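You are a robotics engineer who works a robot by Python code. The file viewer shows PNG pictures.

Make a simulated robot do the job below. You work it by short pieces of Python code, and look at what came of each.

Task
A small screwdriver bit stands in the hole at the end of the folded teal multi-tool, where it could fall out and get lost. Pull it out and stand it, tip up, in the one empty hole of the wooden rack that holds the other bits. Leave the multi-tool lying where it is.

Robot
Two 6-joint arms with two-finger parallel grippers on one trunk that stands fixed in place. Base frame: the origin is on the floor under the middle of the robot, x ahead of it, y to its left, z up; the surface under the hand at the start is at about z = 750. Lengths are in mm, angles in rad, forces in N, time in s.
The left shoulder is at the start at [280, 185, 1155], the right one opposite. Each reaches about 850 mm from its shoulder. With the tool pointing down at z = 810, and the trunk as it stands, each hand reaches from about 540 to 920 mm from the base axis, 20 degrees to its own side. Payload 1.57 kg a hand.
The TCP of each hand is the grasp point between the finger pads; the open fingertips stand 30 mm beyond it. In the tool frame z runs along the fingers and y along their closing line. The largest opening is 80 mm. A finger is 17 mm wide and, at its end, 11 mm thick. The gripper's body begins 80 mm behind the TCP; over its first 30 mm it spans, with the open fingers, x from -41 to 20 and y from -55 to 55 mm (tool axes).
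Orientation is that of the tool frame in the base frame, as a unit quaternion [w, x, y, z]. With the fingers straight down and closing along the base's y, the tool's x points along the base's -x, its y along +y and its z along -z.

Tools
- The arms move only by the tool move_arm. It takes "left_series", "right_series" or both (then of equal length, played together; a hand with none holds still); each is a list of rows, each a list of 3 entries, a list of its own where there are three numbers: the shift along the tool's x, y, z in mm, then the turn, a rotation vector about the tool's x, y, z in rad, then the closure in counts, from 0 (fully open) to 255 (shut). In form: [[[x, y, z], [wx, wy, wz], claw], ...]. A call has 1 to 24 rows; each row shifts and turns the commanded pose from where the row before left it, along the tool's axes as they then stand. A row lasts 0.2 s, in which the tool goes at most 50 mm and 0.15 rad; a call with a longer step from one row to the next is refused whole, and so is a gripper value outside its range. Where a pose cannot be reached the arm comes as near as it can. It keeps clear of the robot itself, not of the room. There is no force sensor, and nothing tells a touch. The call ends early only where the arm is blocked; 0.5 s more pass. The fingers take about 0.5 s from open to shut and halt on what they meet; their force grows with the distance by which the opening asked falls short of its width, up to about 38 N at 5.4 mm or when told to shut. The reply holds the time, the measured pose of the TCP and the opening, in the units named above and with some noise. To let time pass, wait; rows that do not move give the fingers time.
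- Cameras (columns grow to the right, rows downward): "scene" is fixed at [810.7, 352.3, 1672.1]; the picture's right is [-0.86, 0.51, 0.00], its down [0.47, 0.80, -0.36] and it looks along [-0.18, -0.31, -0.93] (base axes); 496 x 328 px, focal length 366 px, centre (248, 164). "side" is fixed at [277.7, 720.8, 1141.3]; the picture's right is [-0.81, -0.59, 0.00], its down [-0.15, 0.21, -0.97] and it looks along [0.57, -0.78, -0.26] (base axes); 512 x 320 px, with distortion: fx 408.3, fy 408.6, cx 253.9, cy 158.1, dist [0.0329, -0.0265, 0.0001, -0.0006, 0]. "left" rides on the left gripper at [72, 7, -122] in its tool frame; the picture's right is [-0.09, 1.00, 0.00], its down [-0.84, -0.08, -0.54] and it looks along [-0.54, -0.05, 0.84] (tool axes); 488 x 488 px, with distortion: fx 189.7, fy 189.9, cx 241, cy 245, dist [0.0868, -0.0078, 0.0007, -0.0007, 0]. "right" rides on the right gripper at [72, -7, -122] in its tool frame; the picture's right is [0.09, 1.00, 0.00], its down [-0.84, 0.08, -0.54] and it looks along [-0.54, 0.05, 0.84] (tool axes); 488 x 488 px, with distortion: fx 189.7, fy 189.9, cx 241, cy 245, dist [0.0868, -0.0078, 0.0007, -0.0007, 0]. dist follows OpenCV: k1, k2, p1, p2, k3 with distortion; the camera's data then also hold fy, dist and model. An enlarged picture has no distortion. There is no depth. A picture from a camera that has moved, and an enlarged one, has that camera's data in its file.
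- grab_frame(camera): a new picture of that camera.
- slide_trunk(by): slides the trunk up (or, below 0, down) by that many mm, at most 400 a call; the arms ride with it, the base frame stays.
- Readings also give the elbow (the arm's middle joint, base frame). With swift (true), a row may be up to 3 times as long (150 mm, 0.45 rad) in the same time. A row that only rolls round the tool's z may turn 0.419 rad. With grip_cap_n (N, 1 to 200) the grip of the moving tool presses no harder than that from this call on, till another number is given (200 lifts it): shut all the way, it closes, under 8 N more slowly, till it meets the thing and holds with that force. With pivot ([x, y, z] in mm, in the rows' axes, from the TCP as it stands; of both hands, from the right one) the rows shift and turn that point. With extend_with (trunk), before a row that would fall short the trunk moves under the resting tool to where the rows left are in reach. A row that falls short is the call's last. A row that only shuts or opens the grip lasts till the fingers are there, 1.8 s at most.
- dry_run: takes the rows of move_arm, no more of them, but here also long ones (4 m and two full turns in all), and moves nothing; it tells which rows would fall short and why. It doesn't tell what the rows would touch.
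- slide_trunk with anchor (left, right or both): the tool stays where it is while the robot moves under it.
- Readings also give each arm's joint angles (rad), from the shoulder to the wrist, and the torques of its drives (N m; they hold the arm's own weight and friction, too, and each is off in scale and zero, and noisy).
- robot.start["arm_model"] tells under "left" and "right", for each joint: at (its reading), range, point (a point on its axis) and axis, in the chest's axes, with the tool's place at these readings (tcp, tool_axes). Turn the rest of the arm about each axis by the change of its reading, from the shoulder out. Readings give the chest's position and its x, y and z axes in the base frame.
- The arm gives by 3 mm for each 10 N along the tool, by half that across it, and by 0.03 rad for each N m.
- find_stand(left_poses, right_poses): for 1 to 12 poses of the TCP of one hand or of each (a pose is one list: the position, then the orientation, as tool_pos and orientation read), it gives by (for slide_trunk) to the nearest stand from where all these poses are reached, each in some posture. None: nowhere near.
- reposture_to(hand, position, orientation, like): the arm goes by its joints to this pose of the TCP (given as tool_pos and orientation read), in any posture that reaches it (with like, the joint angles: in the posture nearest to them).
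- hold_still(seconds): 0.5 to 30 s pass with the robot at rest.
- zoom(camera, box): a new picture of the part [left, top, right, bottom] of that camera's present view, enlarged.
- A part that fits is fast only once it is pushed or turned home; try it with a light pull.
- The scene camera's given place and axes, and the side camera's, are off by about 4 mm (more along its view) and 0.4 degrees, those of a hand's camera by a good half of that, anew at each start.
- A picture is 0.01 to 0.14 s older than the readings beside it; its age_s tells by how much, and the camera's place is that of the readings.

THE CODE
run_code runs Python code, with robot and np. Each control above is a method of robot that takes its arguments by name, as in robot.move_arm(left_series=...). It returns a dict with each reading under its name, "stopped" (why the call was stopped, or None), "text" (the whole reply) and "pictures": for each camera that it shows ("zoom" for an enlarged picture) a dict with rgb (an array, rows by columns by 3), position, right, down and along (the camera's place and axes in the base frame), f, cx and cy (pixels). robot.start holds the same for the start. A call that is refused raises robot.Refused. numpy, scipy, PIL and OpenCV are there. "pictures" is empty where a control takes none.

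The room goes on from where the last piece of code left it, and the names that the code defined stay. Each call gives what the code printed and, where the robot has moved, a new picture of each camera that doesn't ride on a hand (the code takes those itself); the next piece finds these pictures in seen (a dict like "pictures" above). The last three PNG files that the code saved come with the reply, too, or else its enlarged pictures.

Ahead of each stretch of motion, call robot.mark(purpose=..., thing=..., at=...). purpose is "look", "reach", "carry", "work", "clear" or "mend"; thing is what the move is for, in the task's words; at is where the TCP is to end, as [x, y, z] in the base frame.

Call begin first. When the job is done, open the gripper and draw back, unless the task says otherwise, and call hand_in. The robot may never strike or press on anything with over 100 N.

Request:
begin()

```text
The code runs in /workdir/runs/start0.
clock: 0.0
left_tool_pos: [537.1, 287.7, 1158.8]
left_orientation: [0.0, 0.0, 1.0, 0.0]
left_opening: 80.1
left_joint angles: [0.382, -0.105, 0.0, 2.149, 0.0, 1.096, -0.382]
left_joint torques: [-0.17, -6.77, -0.05, -3.75, -0.03, 0.12, 0.0]
left_elbow: [282.7, 186.3, 1486.9]
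right_tool_pos: [598.6, -116.3, 1079.7]
right_orientation: [0.0, 0.001, 1.0, 0.0]
right_opening: 79.9
right_joint angles: [-0.215, 0.155, 0.0, 2.155, 0.0, 0.831, 0.213]
right_joint torques: [-0.81, -8.26, -0.92, -4.41, 0.15, 0.06, -0.09]
right_elbow: [362.5, -167.1, 1475.4]
trunk travel left (down, up): [-750.0, 240.0]
chest position: [280.3, -0.7, 1156.0]
chest axes: [[1.0, 0.0, -0.0001], [0.0, 1.0, 0.0], [0.0001, 0.0, 1.0]]
at 0 s; pictures: scene, side
```

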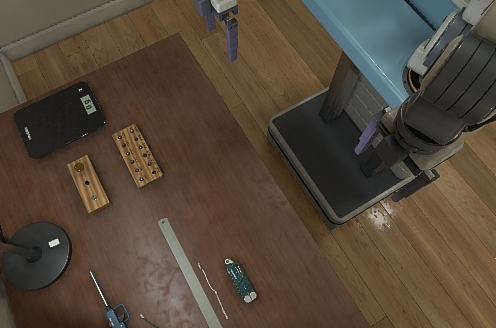

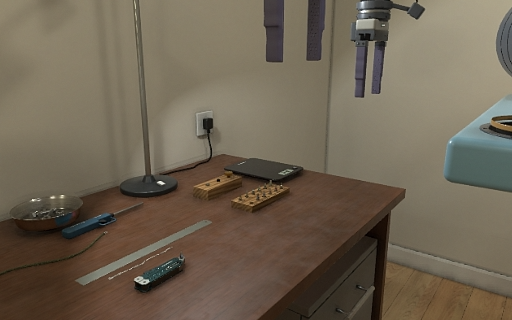

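```python
from PIL import Image
import cv2
print(robot.start.keys())
print(robot.start['arm_model'])
def sv(p,name):
    Image.fromarray(np.asarray(p['rgb']).astype(np.uint8)).save(name)
def info(p):
    return {k:v for k,v in p.items() if k!='rgb'}
Z={}
Z['s1']=robot.zoom(camera='scene',box=[205,245,285,315])['pictures']['zoom']
Z['s2']=robot.zoom(camera='scene',box=[100,115,180,195])['pictures']['zoom']
Z['s3']=robot.zoom(camera='side',box=[125,240,195,300])['pictures']['zoom']
for k in Z: print(k,info(Z[k]),Z[k]['rgb'].shape); sv(Z[k],k+'.png')
```

```text
dict_keys(['stopped', 'text', 'clock', 'left_tool_pos', 'left_orientation', 'left_opening', 'left_joint angles', 'left_joint torques', 'left_elbow', 'right_tool_pos', 'right_orientation', 'right_opening', 'right_joint angles', 'right_joint torques', 'right_elbow', 'trunk travel left (down, up)', 'chest position', 'chest axes', 'pictures', 'arm_model'])
{'left': {'at': [0.38188, -0.1042, 0.0, 2.14902, -0.00017, 1.09642, -0.3817], 'range': [[-1.95477, 1.95477], [-0.31416, 2.70526], [0.0, 0.0], [0.03491, 2.56563], [-2.86234, 2.86234], [-2.00713, 2.00713], [-3.00197, 3.00197]], 'point': [[-0.1, 185.0, -99.9], [-0.1, 185.0, 0.1], [-9.6, 181.2, 98.2], [1.0, 185.4, 330.6], [93.0, 222.4, 319.6], [256.6, 288.0, 229.2], [256.6, 288.1, 159.2]], 'axis': [[-0.0001, 0.0, 1.0], [-0.3726, 0.928, 0.0], [0.0, 0.0, 0.0], [-0.3726, 0.928, 0.0], [-0.8257, -0.3315, 0.4565], [-0.3726, 0.928, 0.0001], [-0.0003, -0.0002, 1.0]], 'slides': [False, False, False, False, False, False, False], 'tcp': [256.6, 288.1, 4.2], 'tool_axes': [[-1.0, 0.0, -0.0003], [0.0, 1.0, 0.0002], [0.0003, 0.0002, -1.0]]}, 'right': {'at': [-0.21398, 0.15516, 0.0, 2.15513, 0.0, 0.83165, 0.2138], 'range': [[-1.95477, 1.95477], [-0.31416, 2.70526], [0.0, 0.0], [0.03491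, 2.56563], [-2.86234, 2.86234], [-2.00713, 2.00713], [-3.00197, 3.00197]], 'point': [[-0.1, -185.0, -99.9], [-0.1, -185.0, 0.1], [14.8, -181.8, 97.5], [83.8, -166.8, 319.3], [174.5, -147.1, 282.7], [317.6, -116.0, 149.1], [317.6, -116.0, 79.1]], 'axis': [[0.0001, 0.0, -1.0], [-0.2123, 0.9772, 0.0], [0.0, 0.0, 0.0], [-0.2123, 0.9772, 0.0], [0.722, 0.1568, -0.6739], [-0.2123, 0.9772, 0.0], [-0.0002, -0.0001, -1.0]], 'slides': [False, False, False, False, False, False, False], 'tcp': [317.5, -116.0, -75.9], 'tool_axes': [[-1.0, -0.0001, 0.0002], [-0.0001, 1.0, -0.0001], [-0.0002, -0.0001, -1.0]]}}
s1 {'position': array([ 810.7,  352.3, 1672.1]), 'right': array([-0.8616,  0.5076,  0.    ]), 'down': array([ 0.4738,  0.8042, -0.359 ]), 'along': array([-0.1822, -0.3093, -0.9334]), 'f': 1713.6, 'cx': 262.1, 'cy': -379.5, 'age_s': 0.088} (328, 496, 3)
s2 {'position': array([ 810.7,  352.3, 1672.1]), 'right': array([-0.8616,  0.5076,  0.    ]), 'down': array([ 0.4738,  0.8042, -0.359 ]), 'along': array([-0.1822, -0.3093, -0.9334]), 'f': 1499.4, 'cx': 690.8, 'cy': 200.9, 'age_s': 0.088} (328, 496, 3)
s3 {'position': array([ 277.7,  720.8, 1141.3]), 'right': array([-0.8078, -0.5894,  0.    ]), 'down': array([-0.1524,  0.2089, -0.966 ]), 'along': array([ 0.5693, -0.7804, -0.2586]), 'f': 2188.2, 'cx': 756.7, 'cy': -436.7, 'age_s': 0.102} (320, 512, 3)
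at 0 s; pictures: s1.png, s2.png, s3.png
```

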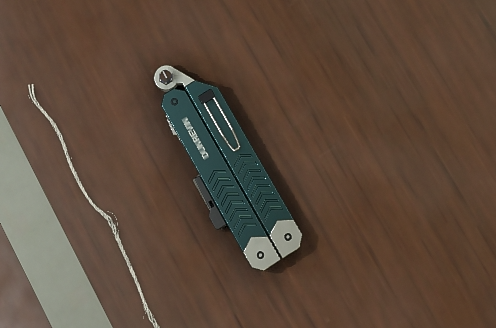

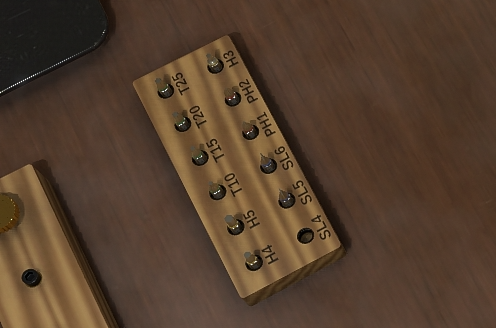

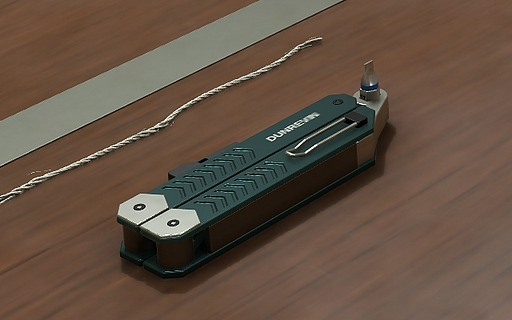

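```python
Z['a']=robot.zoom(camera='side',box=[156,244,208,277])['pictures']['zoom']
Z['b']=robot.zoom(camera='side',box=[222,170,296,216])['pictures']['zoom']
Z['c']=robot.zoom(camera='scene',box=[205,243,255,276])['pictures']['zoom']
Z['d']=robot.zoom(camera='scene',box=[130,156,180,189])['pictures']['zoom']
for k in 'abcd': print(k,info(Z[k]),Z[k]['rgb'].shape)
def big(p,name,s=2,box=None):
    im=Image.fromarray(np.asarray(p['rgb']).astype(np.uint8))
    if box: im=im.crop(box)
    im=im.resize((int(im.width*s),int(im.height*s)),Image.BICUBIC); im.save(name)
for k in 'abc': big(Z[k],k+'.png')
```

```text
a {'position': array([ 277.7,  720.8, 1141.3]), 'right': array([-0.8078, -0.5894,  0.    ]), 'down': array([-0.1524,  0.2089, -0.966 ]), 'along': array([ 0.5693, -0.7804, -0.2586]), 'f': 3967.7, 'cx': 952.1, 'cy': -831.1, 'age_s': 0.102} (320, 512, 3)
b {'position': array([ 277.7,  720.8, 1141.3]), 'right': array([-0.8078, -0.5894,  0.    ]), 'down': array([-0.1524,  0.2089, -0.966 ]), 'along': array([ 0.5693, -0.7804, -0.2586]), 'f': 2826.9, 'cx': 220.6, 'cy': -81.5, 'age_s': 0.102} (320, 512, 3)
c {'position': array([ 810.7,  352.3, 1672.1]), 'right': array([-0.8616,  0.5076,  0.    ]), 'down': array([ 0.4738,  0.8042, -0.359 ]), 'along': array([-0.1822, -0.3093, -0.9334]), 'f': 3627.9, 'cx': 426.6, 'cy': -783.4, 'age_s': 0.088} (328, 496, 3)
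d {'position': array([ 810.7,  352.3, 1672.1]), 'right': array([-0.8616,  0.5076,  0.    ]), 'down': array([ 0.4738,  0.8042, -0.359 ]), 'along': array([-0.1822, -0.3093, -0.9334]), 'f': 3627.9, 'cx': 1170.6, 'cy': 79.7, 'age_s': 0.088} (328, 496, 3)
at 0 s; pictures: a.png, b.png, c.png
```

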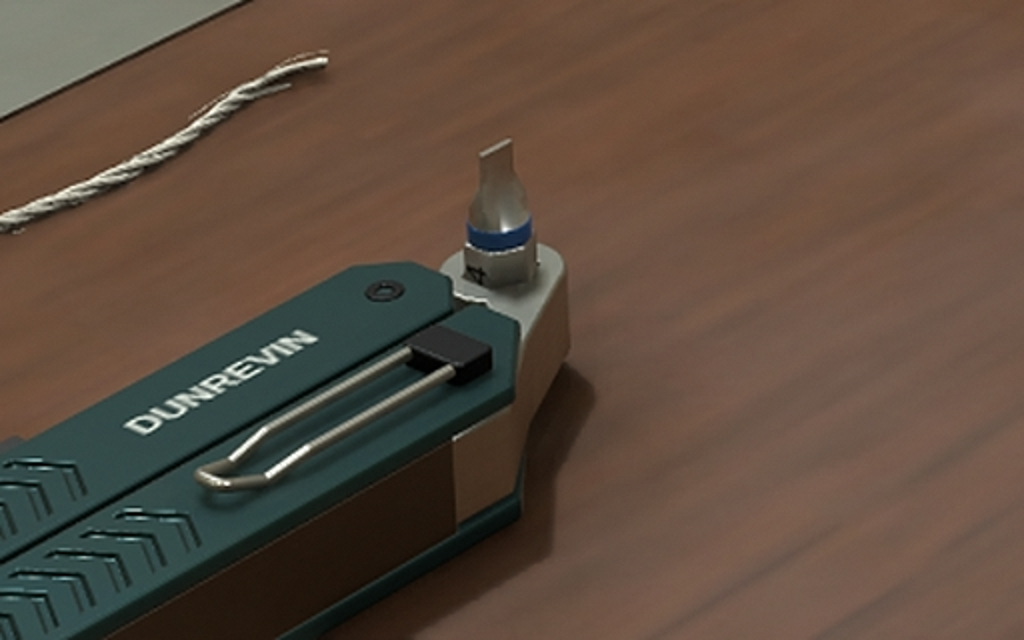

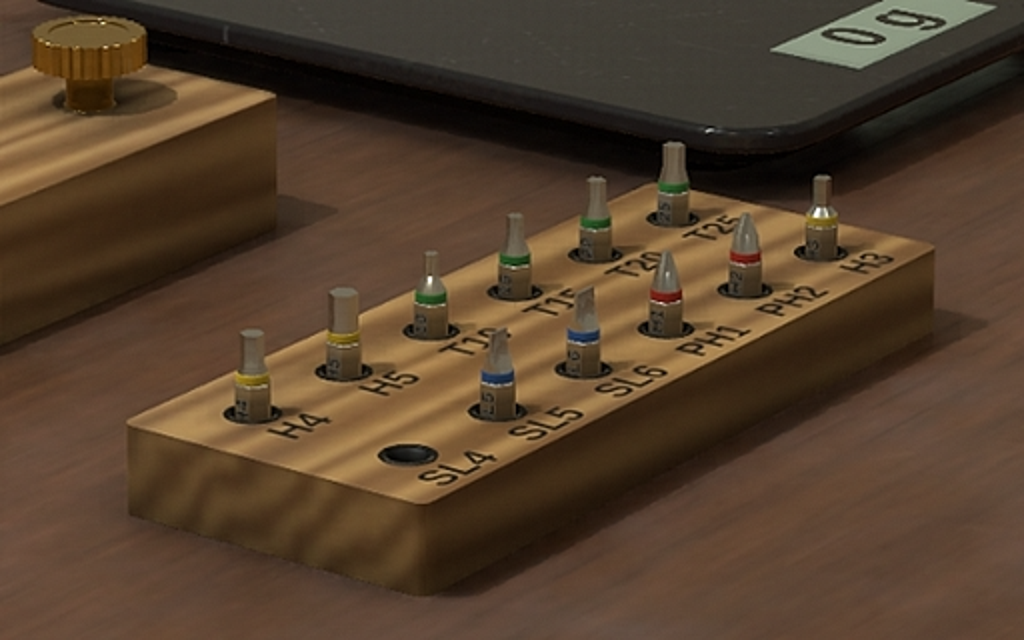

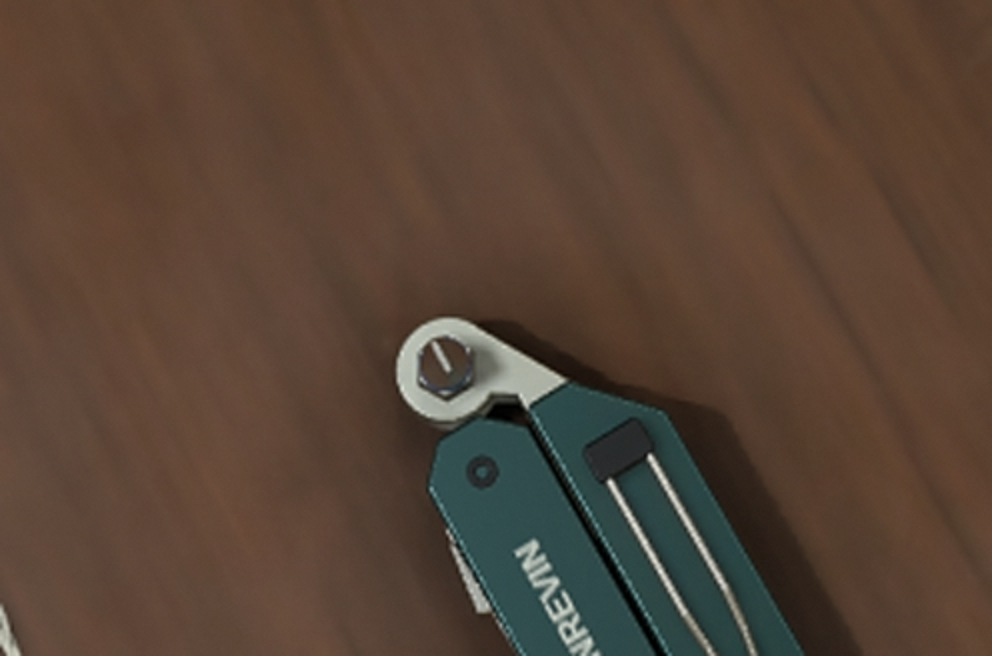

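```python
def ray(p,u,v):
    d=np.array(p['along'])+np.array(p['right'])*(u-p['cx'])/p['f']+np.array(p['down'])*(v-p['cy'])/p.get('fy',p['f'])
    return np.array(p['position'],float),d/np.linalg.norm(d)
def tri(*rs):
    A=np.zeros((3,3));b=np.zeros(3)
    for o,d in rs:
        M=np.eye(3)-np.outer(d,d);A+=M;b+=M@o
    x=np.linalg.solve(A,b)
    return x,[round(float(np.linalg.norm(np.cross(x-o,d))),2) for o,d in rs]
def atz(r,z):
    o,d=r;return o+d*(z-o[2])/d[2]
def proj(p,X):
    v=np.array(X)-np.array(p['position']);z=v@p['along']
    return np.array([p['cx']+p['f']*(v@p['right'])/z,p['cy']+p.get('fy',p['f'])*(v@p['down'])/z])
np.set_printoptions(precision=2,suppress=True)
print('tip',tri(ray(Z['a'],495/2,147/2),ray(Z['c'],441/2,356/2)))
print('screw',tri(ray(Z['a'],384/2,291/2),ray(Z['c'],482/2,471/2)))
print('screw2',tri(ray(Z['s3'],139,207),ray(Z['s1'],260,255)),tri(ray(Z['s3'],173,222),ray(Z['s1'],288,236)))
print('hole',tri(ray(Z['b'],408/2,454/2),ray(Z['s2'],305,235)))
print('corner',tri(ray(Z['b'],426/2,503/2),ray(Z['s2'],343,246)),tri(ray(Z['b'],126/2,424/2),ray(Z['s2'],243,299)),tri(ray(Z['b'],936/2,245/2),ray(Z['s2'],228,35)))
big(Z['d'],'d.png')
```

```text
tip (array([801.7 , 240.19, 772.49]), [3.56, 3.56])
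screw (array([804.01, 253.26, 762.1 ]), [3.55, 3.55])
screw2 (array([803.72, 339.02, 763.37]), [3.61, 3.61]) (array([787.28, 338.65, 763.83]), [3.39, 3.39])
hole (array([856.76, -57.03, 763.88]), [3.46, 3.46])
corner (array([838.75, -37.66, 764.68]), [3.69, 3.69]) (array([908.74, -38.37, 763.73]), [4.0, 4.0]) (array([ 839.97, -214.79,  763.31]), [3.51, 3.51])
at 0 s; pictures: d.png
```

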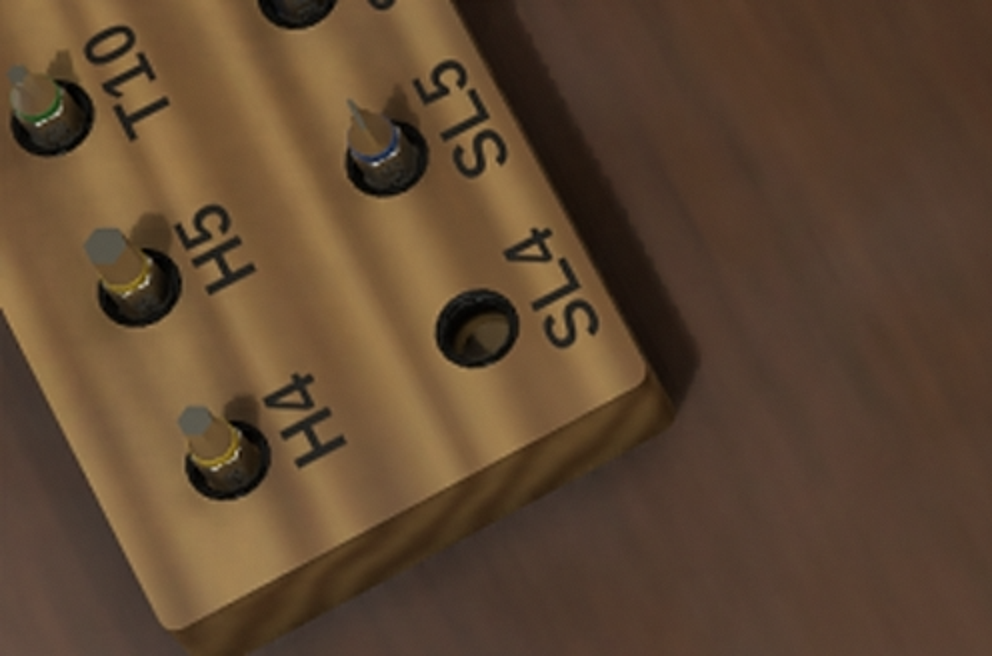

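```python
L0=robot.grab_frame(camera='left')['pictures']['left']
R0=robot.grab_frame(camera='right')['pictures']['right']
print(info(L0));print(info(R0))
big(L0,'L0.png',1.6);big(R0,'R0.png',1.6)
Z['f']=robot.zoom(camera='side',box=[240,0,430,110])['pictures']['zoom']
big(Z['f'],'f.png')
```

```text
{'position': array([ 464.9,  294.5, 1280.4]), 'right': array([ 0.09,  1.  , -0.  ]), 'down': array([ 0.84, -0.08,  0.54]), 'along': array([ 0.54, -0.05, -0.84]), 'f': 189.7, 'cx': 241.0, 'cy': 245.0, 'fy': 189.9, 'dist': array([ 0.09, -0.01,  0.  , -0.  ,  0.  ]), 'model': 'radial', 'age_s': 0.067}
{'position': array([ 525.8, -122.7, 1200.3]), 'right': array([-0.09,  1.  ,  0.  ]), 'down': array([0.84, 0.08, 0.54]), 'along': array([ 0.54,  0.05, -0.84]), 'f': 189.7, 'cx': 241.0, 'cy': 245.0, 'fy': 189.9, 'dist': array([ 0.09, -0.01,  0.  , -0.  ,  0.  ]), 'model': 'radial', 'age_s': 0.093}
at 0 s; pictures: L0.png, R0.png, f.png
```

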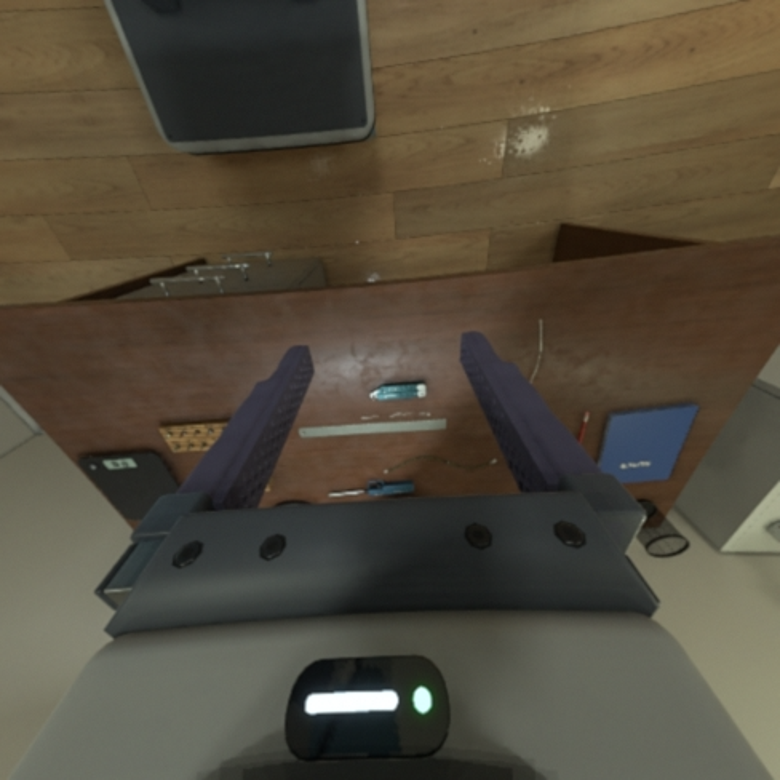

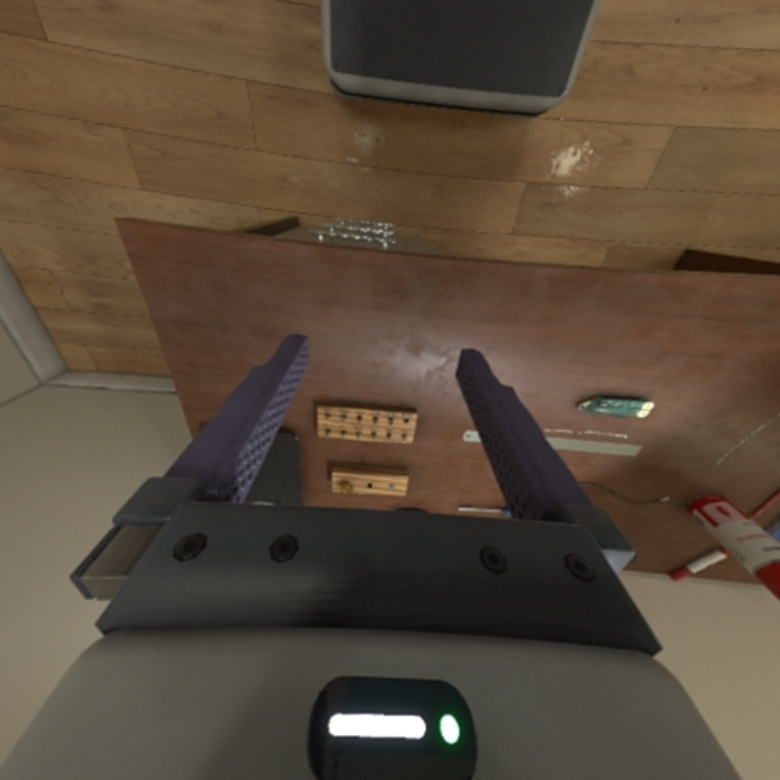

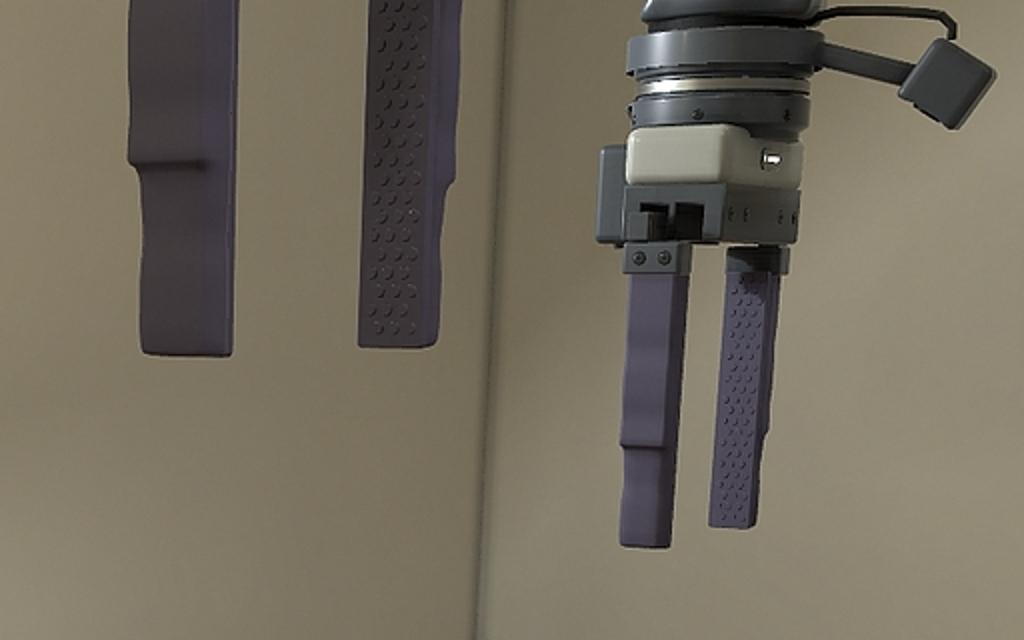

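```python
np.set_printoptions(precision=3,suppress=True)
def zm(cam,cx,cy,w,h=None):
    h=h or w
    r=robot.zoom(camera=cam,box=[int(cx-w/2),int(cy-h/2),int(cx+w/2),int(cy+h/2)])
    return r['pictures']['zoom']
Z['L_tool']=zm('left',248,245,80)
Z['R_rack']=zm('right',229,268,80)
Z['R_tool']=zm('right',385,255,80)
for k in ['L_tool','R_rack','R_tool']:
    print(k,info(Z[k]));big(Z[k],k+'.png')
```

```text
L_tool {'position': array([ 464.9,  294.5, 1280.4]), 'right': array([ 0.092,  0.996, -0.   ]), 'down': array([ 0.837, -0.077,  0.542]), 'along': array([ 0.54, -0.05, -0.84]), 'f': 1162.5, 'cx': 201.4, 'cy': 244.1, 'age_s': 0.067}
R_rack {'position': array([ 525.8, -122.7, 1200.3]), 'right': array([-0.093,  0.996,  0.002]), 'down': array([0.837, 0.077, 0.542]), 'along': array([ 0.539,  0.052, -0.841]), 'f': 1164.7, 'cx': 316.5, 'cy': 105.0, 'age_s': 0.093}
R_tool {'position': array([ 525.8, -122.7, 1200.3]), 'right': array([-0.093,  0.996,  0.002]), 'down': array([0.837, 0.077, 0.542]), 'along': array([ 0.539,  0.052, -0.841]), 'f': 1191.3, 'cx': -616.0, 'cy': 183.5, 'age_s': 0.093}
at 0 s; pictures: L_tool.png, R_rack.png, R_tool.png
```

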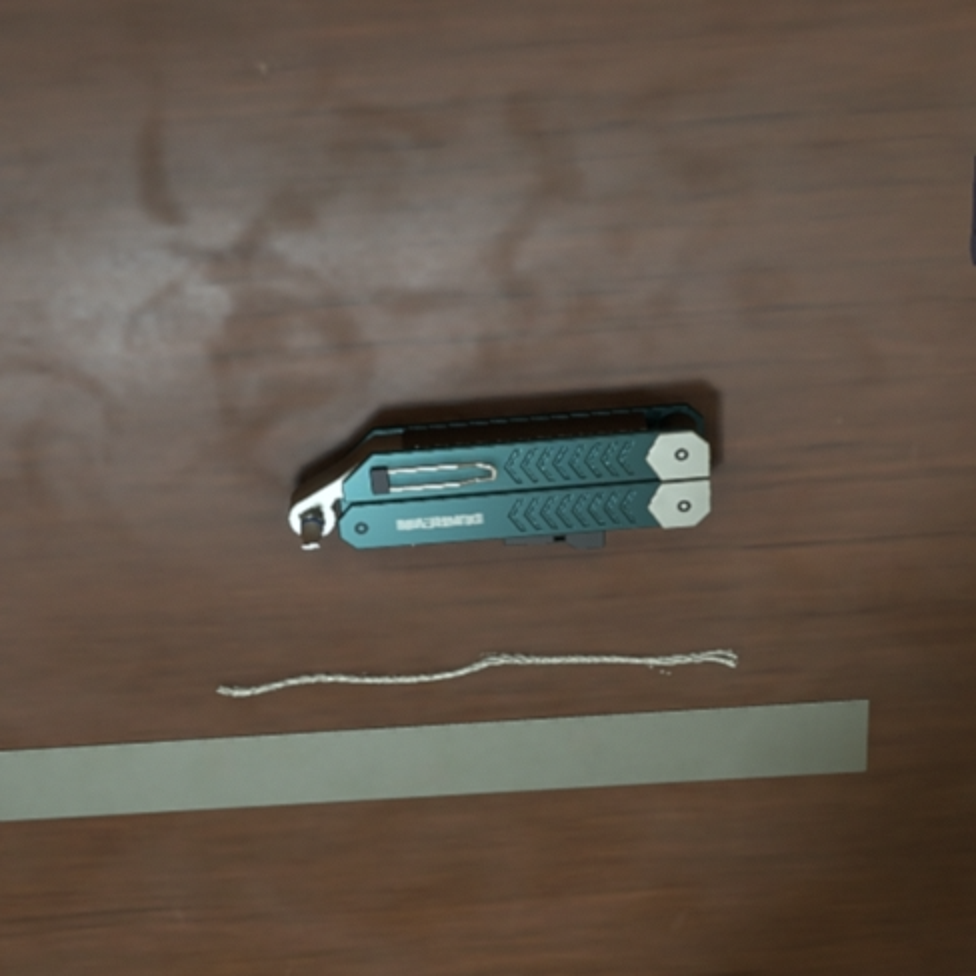

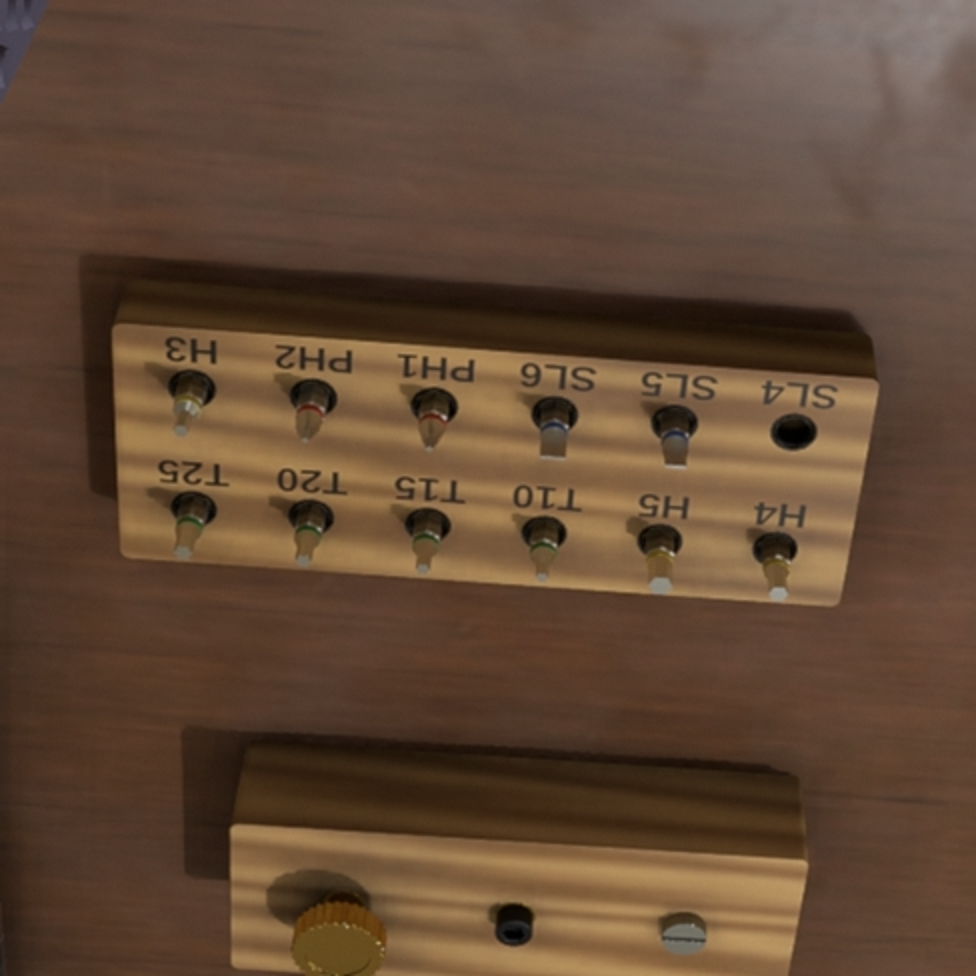

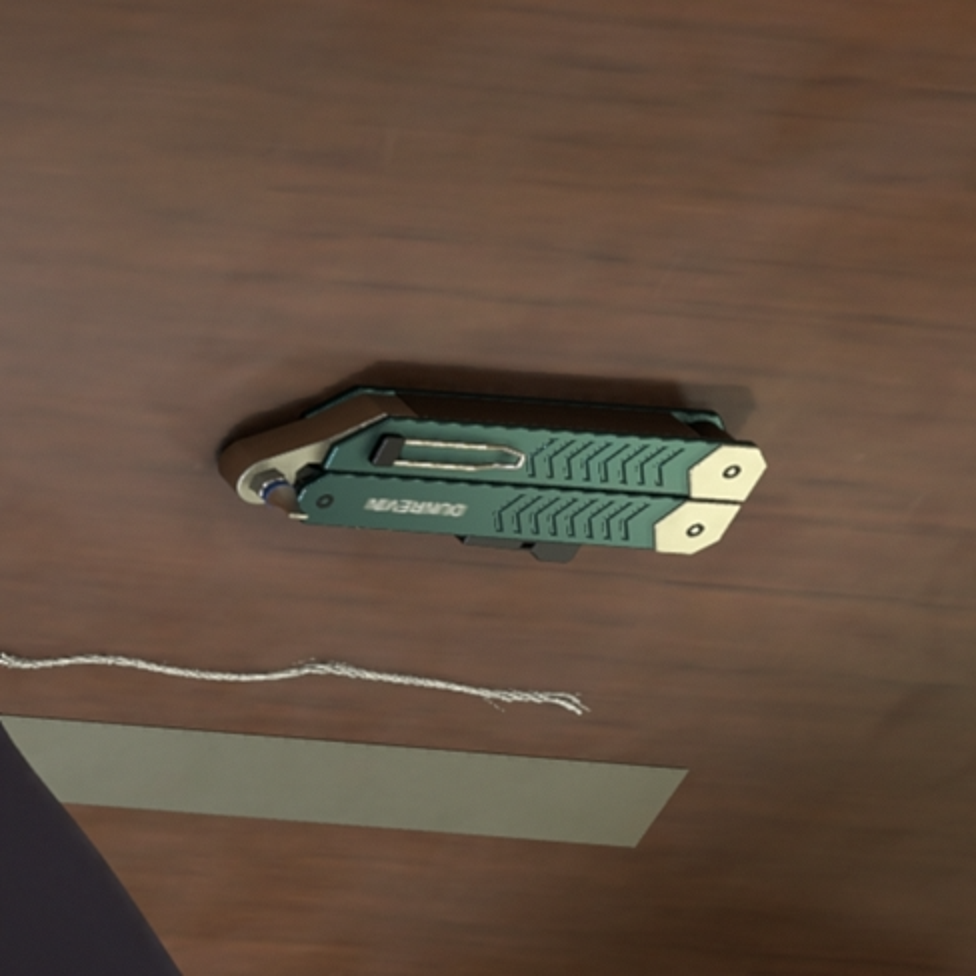

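```python
from scipy.spatial.transform import Rotation as Rot
def q2R(q): return Rot.from_quat([q[1],q[2],q[3],q[0]]).as_matrix()
def R2q(R):
    q=Rot.from_matrix(R).as_quat(); return [q[3],q[0],q[1],q[2]]
S0=robot.start
Z['L_f1']=zm('left',185,226,60)
Z['L_f2']=zm('left',298,220,60)
def cat(keys,name,s=1.5,marks=None):
    ims=[]
    for k in keys:
        p=Z[k] if isinstance(k,str) else k
        im=cv2.resize(np.asarray(p['rgb']).astype(np.uint8),None,fx=s,fy=s,interpolation=cv2.INTER_CUBIC)
        ims.append(im)
    h=max(i.shape[0] for i in ims)
    ims=[np.pad(i,((0,h-i.shape[0]),(0,0),(0,0))) for i in ims]
    Image.fromarray(np.hstack(ims)).save(name)
def tipcorners(pos,q,op):
    R=q2R(q)
    return {(sx,sy,o):np.array(pos)+R@np.array([sx*8.5,sy*(op/2+o*11),30]) for sx in(-1,1) for sy in(-1,1) for o in (0,1)}
tc=tipcorners(S0['left_tool_pos'],S0['left_orientation'],80)
for k in ['L_f1','L_f2']:
    print(k,info(Z[k]))
    for kk,X in tc.items(): print(kk,proj(Z[k],X)*1.5)
cat(['L_f1','L_f2'],'lf.png')
Z['side_lf']=robot.zoom(camera='side',box=[255,25,335,75])['pictures']['zoom']
Z['side_rf']=robot.zoom(camera='side',box=[330,62,410,112])['pictures']['zoom']
big(Z['side_lf'],'slf.png');big(Z['side_rf'],'srf.png')
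for kk,X in tc.items(): print('side L',kk,proj(Z['side_lf'],X)*2)
tcr=tipcorners(S0['right_tool_pos'],S0['right_orientation'],80)
for kk,X in tcr.items(): print('side R',kk,proj(Z['side_rf'],X)*2)
```

```text
L_f1 {'position': array([ 464.9,  294.5, 1280.4]), 'right': array([ 0.092,  0.996, -0.   ]), 'down': array([ 0.837, -0.077,  0.542]), 'along': array([ 0.54, -0.05, -0.84]), 'f': 1553.4, 'cx': 695.5, 'cy': 397.9, 'age_s': 0.067}
(-1, -1, 0) [517.565 447.602]
(-1, -1, 1) [372.444 459.489]
(-1, 1, 0) [1601.594  358.807]
(-1, 1, 1) [1754.7    346.266]
(1, -1, 0) [465.859 237.353]
(1, -1, 1) [312.821 250.61 ]
(1, 1, 0) [1610.748  138.17 ]
(1, 1, 1) [1772.697  124.141]
L_f2 {'position': array([ 464.9,  294.5, 1280.4]), 'right': array([ 0.092,  0.996, -0.   ]), 'down': array([ 0.837, -0.077,  0.542]), 'along': array([ 0.54, -0.05, -0.84]), 'f': 1557.3, 'cx': -217.3, 'cy': 447.0, 'age_s': 0.067}
(-1, -1, 0) [-852.954  520.877]
(-1, -1, 1) [-998.441  532.794]
(-1, 1, 0) [233.796 431.86 ]
(-1, 1, 1) [387.286 419.287]
(1, -1, 0) [-904.791  310.1  ]
(1, -1, 1) [-1058.213   323.391]
(1, 1, 0) [242.973 210.669]
(1, 1, 1) [405.328 196.604]
side L (-1, -1, 0) [608.538 428.843]
side L (-1, -1, 1) [662.196 426.765]
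side L (-1, 1, 0) [158.383 446.279]
side L (-1, 1, 1) [ 86.803 449.051]
side L (1, -1, 0) [759.923 431.27 ]
side L (1, -1, 1) [812.091 429.114]
side L (1, 1, 0) [321.018 449.413]
side L (1, 1, 1) [251.021 452.307]
side R (-1, -1, 0) [495.023 380.967]
side R (-1, -1, 1) [518.755 375.713]
side R (-1, 1, 0) [307.741 422.425]
side R (-1, 1, 1) [279.776 428.615]
side R (1, -1, 0) [592.106 387.038]
side R (1, -1, 1) [615.165 381.669]
side R (1, 1, 0) [409.966 429.444]
side R (1, 1, 1) [382.743 435.782]
at 0 s; pictures: lf.png, slf.png, srf.png
```

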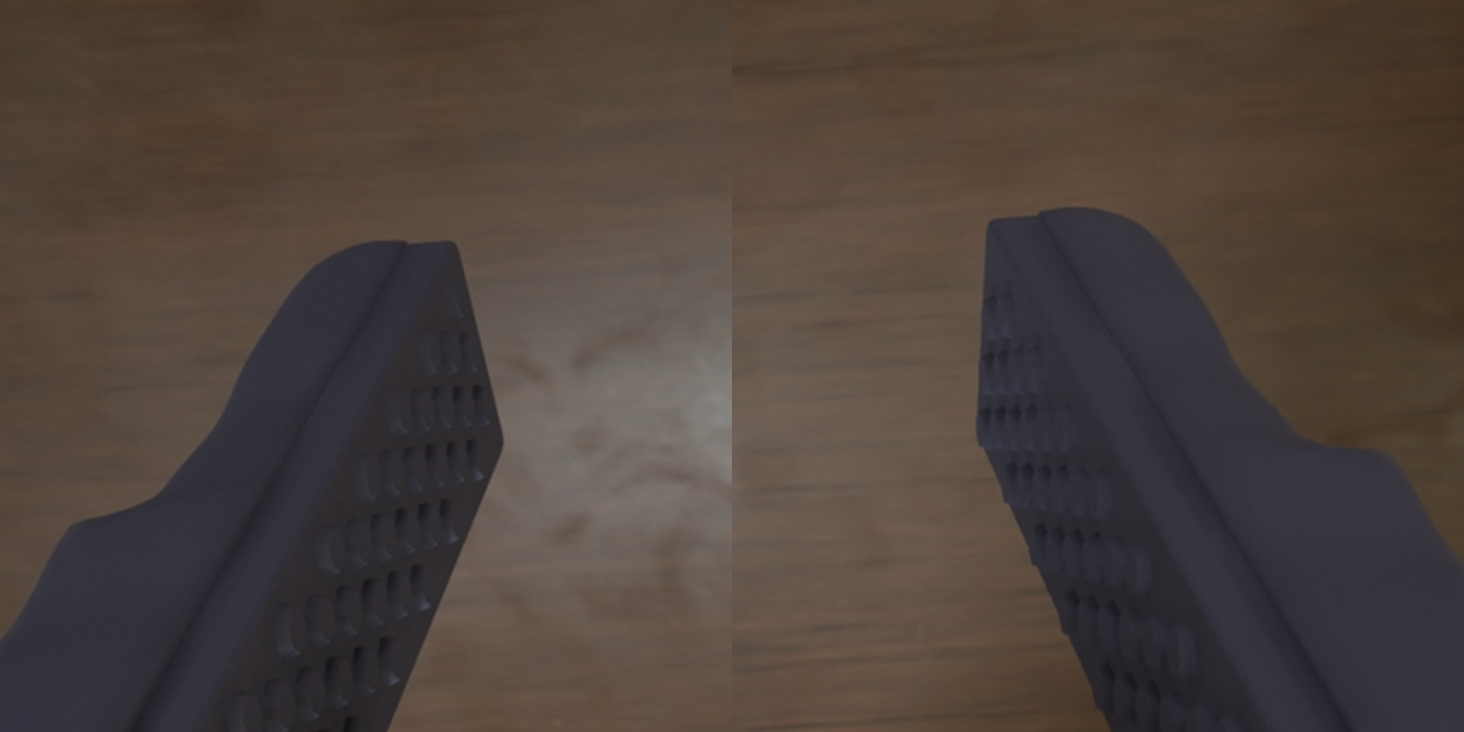

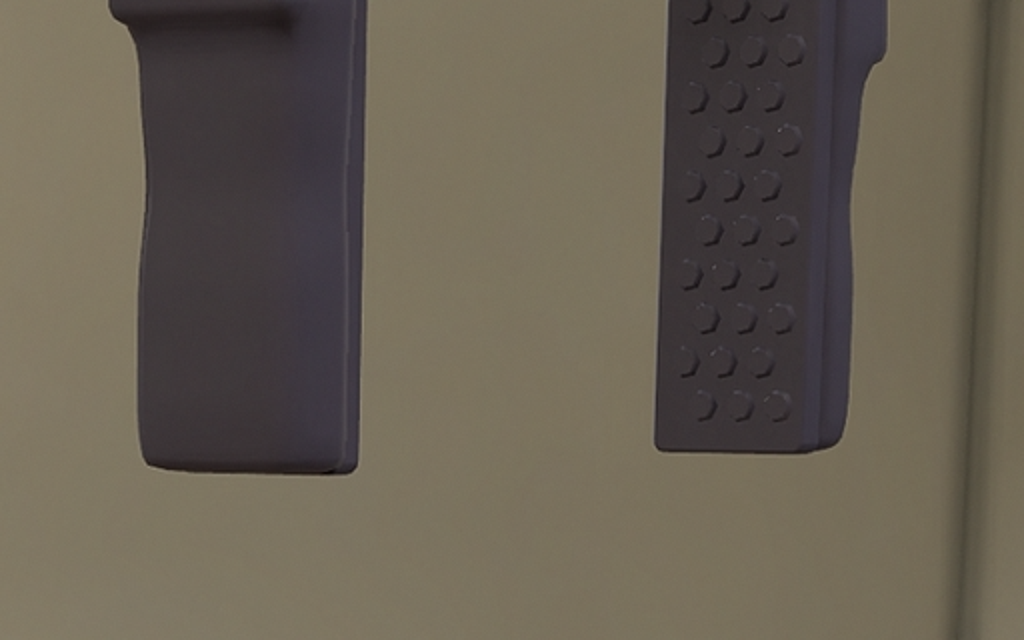

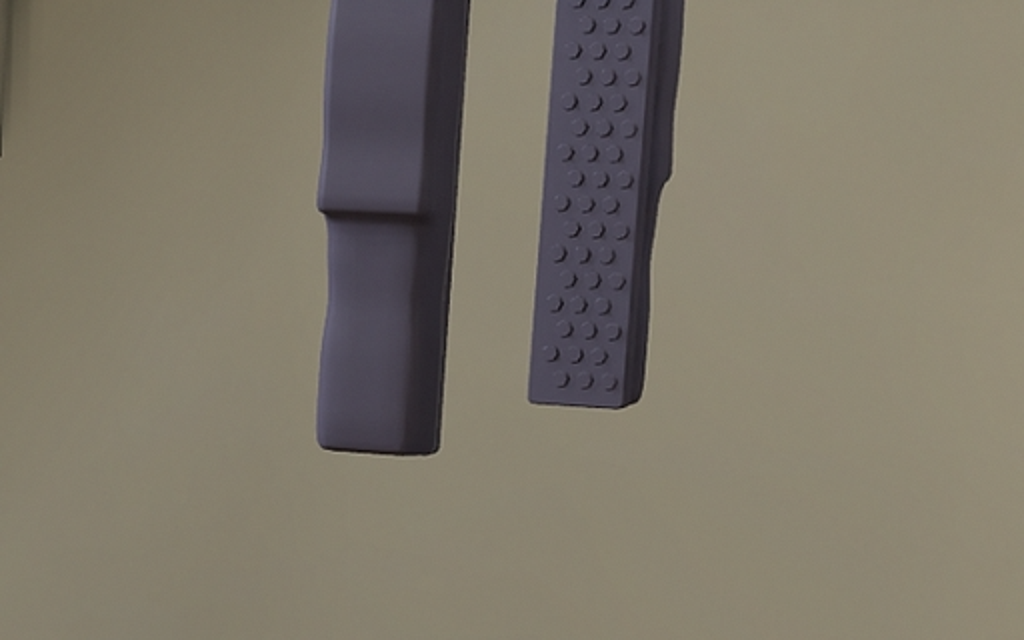

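```python
from scipy.optimize import least_squares
OBS=[]  # cam, pic, (u,v), point, poseid, sigma
POSES={'L0':(np.array(S0['left_tool_pos']),q2R(S0['left_orientation'])),'R0':(np.array(S0['right_tool_pos']),q2R(S0['right_orientation']))}
def ob(cam,key,s,pid,sig=0.7,**pts):
    for n,(u,v) in pts.items(): OBS.append((cam,Z[key],((u+0.5)/s-0.5,(v+0.5)/s-0.5),n,pid,sig))
ob('side','a',2,None,tip=(495,147),scr=(384,291))
ob('scene','c',2,None,tip=(441,356),scr=(482,471))
ob('side','s3',1,None,pA=(139,207),pB=(173,222),str0=(321,39))
ob('scene','s1',1,None,pA=(260,255),pB=(288,236),str0=(31,85))
ob('left','L_tool',2,'L0',tip=(310,546),scr=(361,527),pA=(684,506),pB=(681,454),str0=(218,690),rul1=(868,700),rul2=(867,770))
ob('right','R_tool',2,'R0',tip=(298,516),scr=(324,501),pA=(695,530),pB=(731,471),rul1=(688,769),rul2=(637,847))
ob('side','b',2,None,hole=(408,454),H4=(252,333),H5=(343,292),T10=(431,253),T25=(674,144),H3=(822,177),T15=(515,215),T20=(597,179))
ob('scene','d',2,None,hole=(477,328),H4=(196,420),H5=(105,246),T10=(19,74))
ob('right','R_rack',2,'R0',hole=(794,431),H4=(778,594),H5=(659,585),T10=(542,575),T15=(423,568),T20=(303,560),T25=(183,552),H3=(181,431))
# finger corners: name F|pose|sx|sy|opening
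def fo(cam,key,s,pid,fp,op,pts,sig=1.5):
    for (sx,sy),(u,v) in pts.items(): OBS.append((cam,Z[key],((u+0.5)/s-0.5,(v+0.5)/s-0.5),('F',fp,sx,sy,op),pid,sig))
fo('left','L_f1',1.5,'L0','L0',80,{(1,-1):(457,241),(-1,-1):(504,443)},2)
fo('left','L_f2',1.5,'L0','L0',80,{(1,1):(988-732,219),(-1,1):(976-732,437)},2)
fo('side','side_lf',2,None,'L0',80,{(-1,-1):(654,451),(1,-1):(804,453),(1,1):(358,473)},2)
fo('side','side_rf',2,None,'R0',80,{(-1,-1):(528,403),(1,-1):(624,408),(1,1):(440,452)},2)
CAMS=['scene','side','left','right']
def fixcam(p,e,pe=None,pose=None):
    B=np.array([p['right'],p['down'],p['along']]).T
    U,_,Vt=np.linalg.svd(B);B=U@Vt
    pos=np.array(p['position'])+B@e[:3]; B=B@Rot.from_rotvec(e[3:]).as_matrix()
    if pe is not None:
        dR=Rot.from_rotvec(pe[3:]).as_matrix(); pos=pose[0]+pe[:3]+dR@(pos-pose[0]); B=dR@B
    q=dict(p);q.update(position=pos,right=B[:,0],down=B[:,1],along=B[:,2]);return q
def solve(verbose=True):
    global CE,PE,PT,FG
    names=sorted({o[3] for o in OBS if isinstance(o[3],str)});pids=sorted(POSES)
    x0=[np.zeros(24+6*len(pids)+3)]
    for n in names:
        rs=[ray(o[1],*o[2]) for o in OBS if o[3]==n]
        x0.append(tri(*rs)[0] if len(rs)>1 else atz(rs[0],765))
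    x0=np.concatenate(x0)
    def un(x):
        ce={c:x[6*i:6*i+6] for i,c in enumerate(CAMS)};k=24
        pe={c:x[k+6*i:k+6*i+6] for i,c in enumerate(pids)};k+=6*len(pids)
        fg=x[k:k+3];k+=3
        return ce,pe,fg,{n:x[k+3*i:k+3*i+3] for i,n in enumerate(names)}
    def res(x):
        ce,pe,fg,pt=un(x);r=[];cache={}
        for cam,p,uv,n,pid,sig in OBS:
            if id(p) not in cache: cache[id(p)]=fixcam(p,ce[cam],pe[pid] if pid else None,POSES.get(pid))
            q=cache[id(p)]
            if isinstance(n,str): X=pt[n]
            else:
                _,fp,sx,sy,op=n;P,R=POSES[fp]
                X=P+pe[fp][:3]+Rot.from_rotvec(pe[fp][3:]).as_matrix()@R@np.array([sx*(8.5+fg[0]),sy*(op/2+0.5+fg[1]),30+fg[2]])
            r.append((proj(q,X)-uv)/sig)
        for c in CAMS:
            k=1 if c in('scene','side') else 0.55
            r.append(ce[c]/(k*np.array([3,3,5,.005,.005,.005])))
        for c in pids: r.append(pe[c]/np.array([.35,.35,.35,.0012,.0012,.0012]))
        r.append(fg/np.array([.4,.5,.3]))
        return np.concatenate(r)
    s=least_squares(res,x0,x_scale='jac')
    CE,PE,FG,PT=un(s.x)
    C=np.linalg.pinv(s.jac.T@s.jac);sd=un(np.sqrt(np.diag(C)))[3]
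    if verbose:
        print('cost',s.cost,'n',len(OBS),'fg',FG)
        for c in CAMS: print(c,CE[c][:3],np.degrees(CE[c][3:]))
        for c in pids: print(c,PE[c][:3],np.degrees(PE[c][3:]))
        for n in names: print(n,PT[n],sd[n])
        r=s.fun[:2*len(OBS)].reshape(-1,2)
        for o,rr in zip(OBS,r):
            if np.abs(rr).max()>2: print('  big',o[0],o[3],o[4],rr)
solve()
def ori(yaw,tilt):
    # fingers down, leaning outward by tilt toward heading yaw
    R0_=np.diag([-1.,1,-1])
    return Rot.from_euler('z',yaw,degrees=True).as_matrix()@Rot.from_euler('y',-tilt,degrees=True).as_matrix()@R0_
for tilt in (0,4,8,12):
    R=ori(-20,tilt);Rb=ori(0,tilt)
    ph=PT['hole']+[0,0,3]-30*R[:,2]; pb=PT['tip']+[0,0,-11]-30*Rb[:,2]
    r=robot.find_stand(left_poses=[list(pb)+R2q(Rb),list(ph)+R2q(R),list(ph+[0,0,40])+R2q(R)])
    print(tilt,r['text'])
```

```text
cost 9.43422469494124 n 53 fg [-0.227  0.166 -0.018]
scene [-0.54  -1.357  1.221] [ 0.129 -0.032  0.066]
side [-2.618 -0.65   2.105] [ 0.236 -0.146  0.09 ]
left [-0.23  -0.116  0.509] [ 0.044  0.117 -0.262]
right [-0.396 -0.573  0.541] [ 0.034 -0.108 -0.024]
L0 [-0.043  0.016  0.048] [0.009 0.01  0.014]
R0 [ 0.011 -0.006 -0.055] [-0.018  0.002 -0.005]
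H3 [ 857.82  -194.079  786.909] [1.79  2.058 1.759]
H4 [893.513 -54.592 786.917] [1.798 1.511 1.788]
H5 [893.723 -82.676 786.757] [1.81  1.599 1.784]
T10 [ 893.463 -110.453  786.807] [1.823 1.693 1.781]
T15 [ 893.443 -138.221  787.009] [1.891 1.834 1.8  ]
T20 [ 893.339 -166.201  787.07 ] [1.922 1.957 1.807]
T25 [ 893.467 -193.998  787.121] [1.959 2.09  1.82 ]
hole [857.687 -54.702 771.032] [1.69  1.518 1.821]
pA [804.932 338.113 768.419] [1.603 1.072 2.161]
pB [788.767 337.623 768.535] [1.548 1.064 2.148]
rul1 [884.561 390.004 755.056] [2.061 1.372 2.468]
rul2 [910.253 390.15  755.698] [2.171 1.407 2.481]
scr [805.53  252.624 767.279] [1.54  1.01  2.034]
str0 [865.472 205.779 754.033] [1.769 1.102 2.147]
tip [803.23  239.641 777.687] [1.515 1.002 1.964]
0 by: None
4 by: None
8 by: -100.0
12 by: -100.0
at 0 s; pictures: scene, side
```

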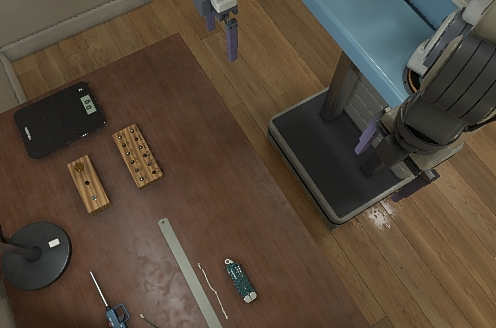

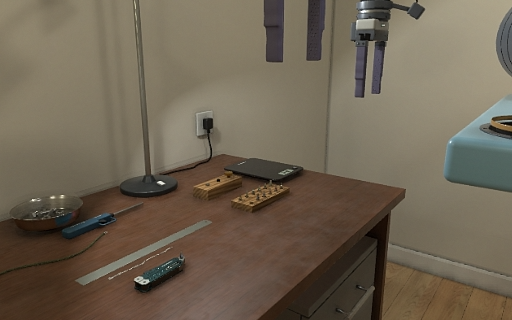

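```python
def C(key,cam,pid=None):
    return fixcam(Z[key],CE[cam],PE[pid] if pid else None,POSES.get(pid))
def up(u,s): return (u+0.5)/s-0.5
ca,cc=C('a','side'),C('c','scene')
tip=PT['tip']
def zon(p,u,v,xy):
    o,d=ray(p,u,v); t=((np.array(xy)-o[:2])@d[:2])/(d[:2]@d[:2]); return o+t*d
for n,(u,v) in dict(tip=(495,147),ringtop=(499.5,220),ringbot=(499.5,237),hextop=(500,245),base=(501,270)).items():
    print(n,zon(ca,up(u,2),up(v,2),tip[:2]))
def ortho(p,z,c,half=25,s=16):
    n=int(2*half*s);g=(np.arange(n)+0.5)/s-half
    X=np.stack([c[0]+g[None,:]+0*g[:,None],c[1]-g[:,None]+0*g[None,:],np.full((n,n),z)],-1)
    v=X-p['position'];zz=v@p['along']
    u=p['cx']+p['f']*(v@p['right'])/zz;w=p['cy']+p['f']*(v@p['down'])/zz
    return cv2.remap(np.asarray(p['rgb']).astype(np.uint8),u.astype(np.float32),w.astype(np.float32),cv2.INTER_CUBIC)
im=ortho(cc,767.3,tip)
def px(x,y,half=25,s=16): return (int((x+half)*s),int((half-y)*s))
for g in range(-20,25,5):
    cv2.line(im,px(g,-25),px(g,25),(110,110,110),1);cv2.line(im,px(-25,g),px(25,g),(110,110,110),1)
for yaw,col in((-60,(255,255,0)),(-120,(0,255,255))):
    h=np.array([np.cos(np.radians(yaw)),np.sin(np.radians(yaw))]);c=np.array([-h[1],h[0]])
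    for sg in(-1,1):
        pts=[sg*d*c+w*h for d,w in((3.2,-4.5),(17,-4.5),(17,12.5),(3.2,12.5))]
        cv2.polylines(im,[np.array([px(*p) for p in pts])],True,col,1)
Image.fromarray(im).save('o.png')
Z['a2']=robot.zoom(camera='side',box=[168,250,196,272])['pictures']['zoom']
big(Z['a2'],'a2.png');print(info(Z['a2']))
```

```text
tip [803.23  239.641 777.697]
ringtop [803.185 239.592 769.916]
ringbot [803.242 239.654 768.108]
hextop [803.237 239.649 767.252]
base [803.257 239.67  764.579]
{'position': array([ 277.7,  720.8, 1141.3]), 'right': array([-0.808, -0.589,  0.   ]), 'down': array([-0.152,  0.209, -0.966]), 'along': array([ 0.569, -0.78 , -0.259]), 'f': 5958.9, 'cx': 1301.5, 'cy': -1335.6, 'age_s': 0.102}
at 0 s; pictures: o.png, a2.png
```

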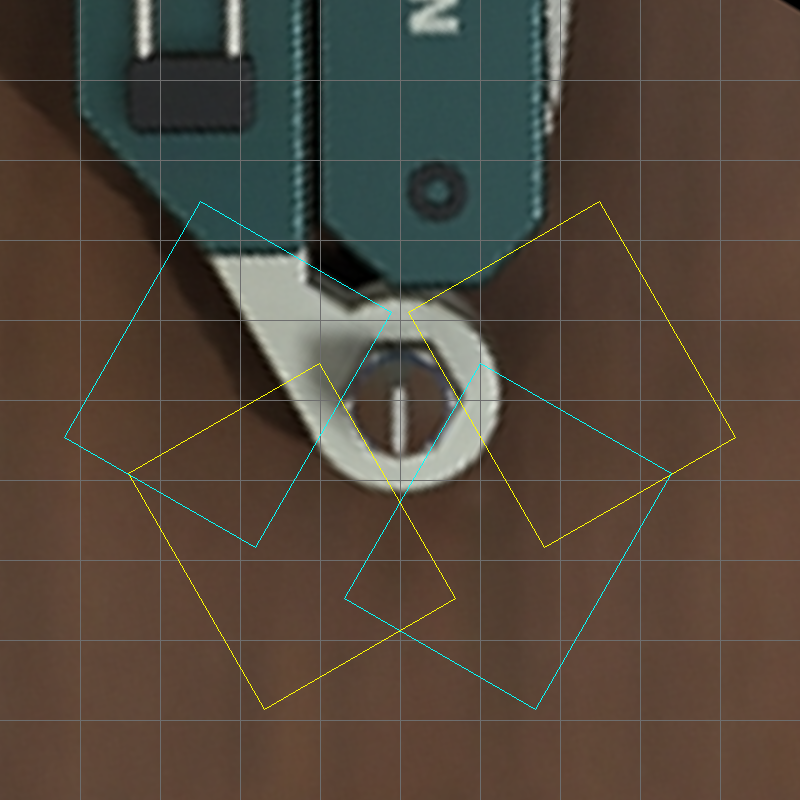

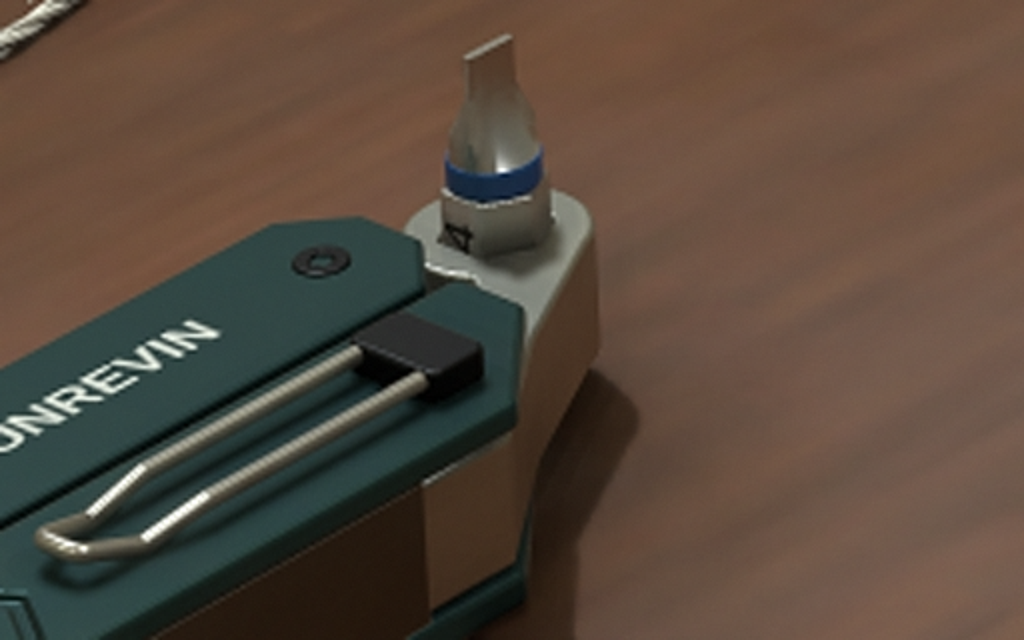

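```python
YAW,TILT=-62,11
RG=ori(YAW,TILT)
hd=np.array([np.cos(np.radians(YAW)),np.sin(np.radians(YAW)),0]); cl=RG[:,1]
def tcp_for(xy,zlow,w=2.6,R=RG):
    # TCP so that the fingers' low edge is at height zlow, w behind the axis xy
    h=-R[:,0].copy();h[2]=0;h/=np.linalg.norm(h)
    edge=np.array([xy[0],xy[1],zlow])-w*h
    return edge-R@np.array([8.3,0,30])
Pg=tcp_for(PT['tip'],765.2);Ph=tcp_for(PT['hole'],774.5)
print(Pg,Ph,R2q(RG))
print(robot.find_stand(left_poses=[list(P)+R2q(RG) for P in (Pg,Pg+[0,0,40],Ph,Ph+[0,0,40])])['text'])
def rows_from(P,R,poses,claws):
    rows=[]
    for (Pn,Rn),c in zip(poses,claws):
        rows.append([[float(a) for a in R.T@(Pn-P)],[float(a) for a in Rot.from_matrix(R.T@Rn).as_rotvec()],int(round(c))]);P,R=Pn,Rn
    return rows
P0,R0m=POSES['L0']
up110=np.array([0,0,110.])
rows=rows_from(P0,R0m,[(P+up110,RG) for P in (Pg+[0,0,40],Pg,Pg+[0,0,40],Ph+[0,0,40],Ph)],[0]*5)
print(robot.dry_run(left_series=rows)['text'])
```

```text
[803.147 239.797 796.233] [857.604 -54.546 805.533] [np.float64(0.08215584497152308), np.float64(0.5126669417798182), np.float64(0.8532210724835391), np.float64(-0.04936421186632163)]
by: None
every row is in reach
at 0 s; pictures: scene, side
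```

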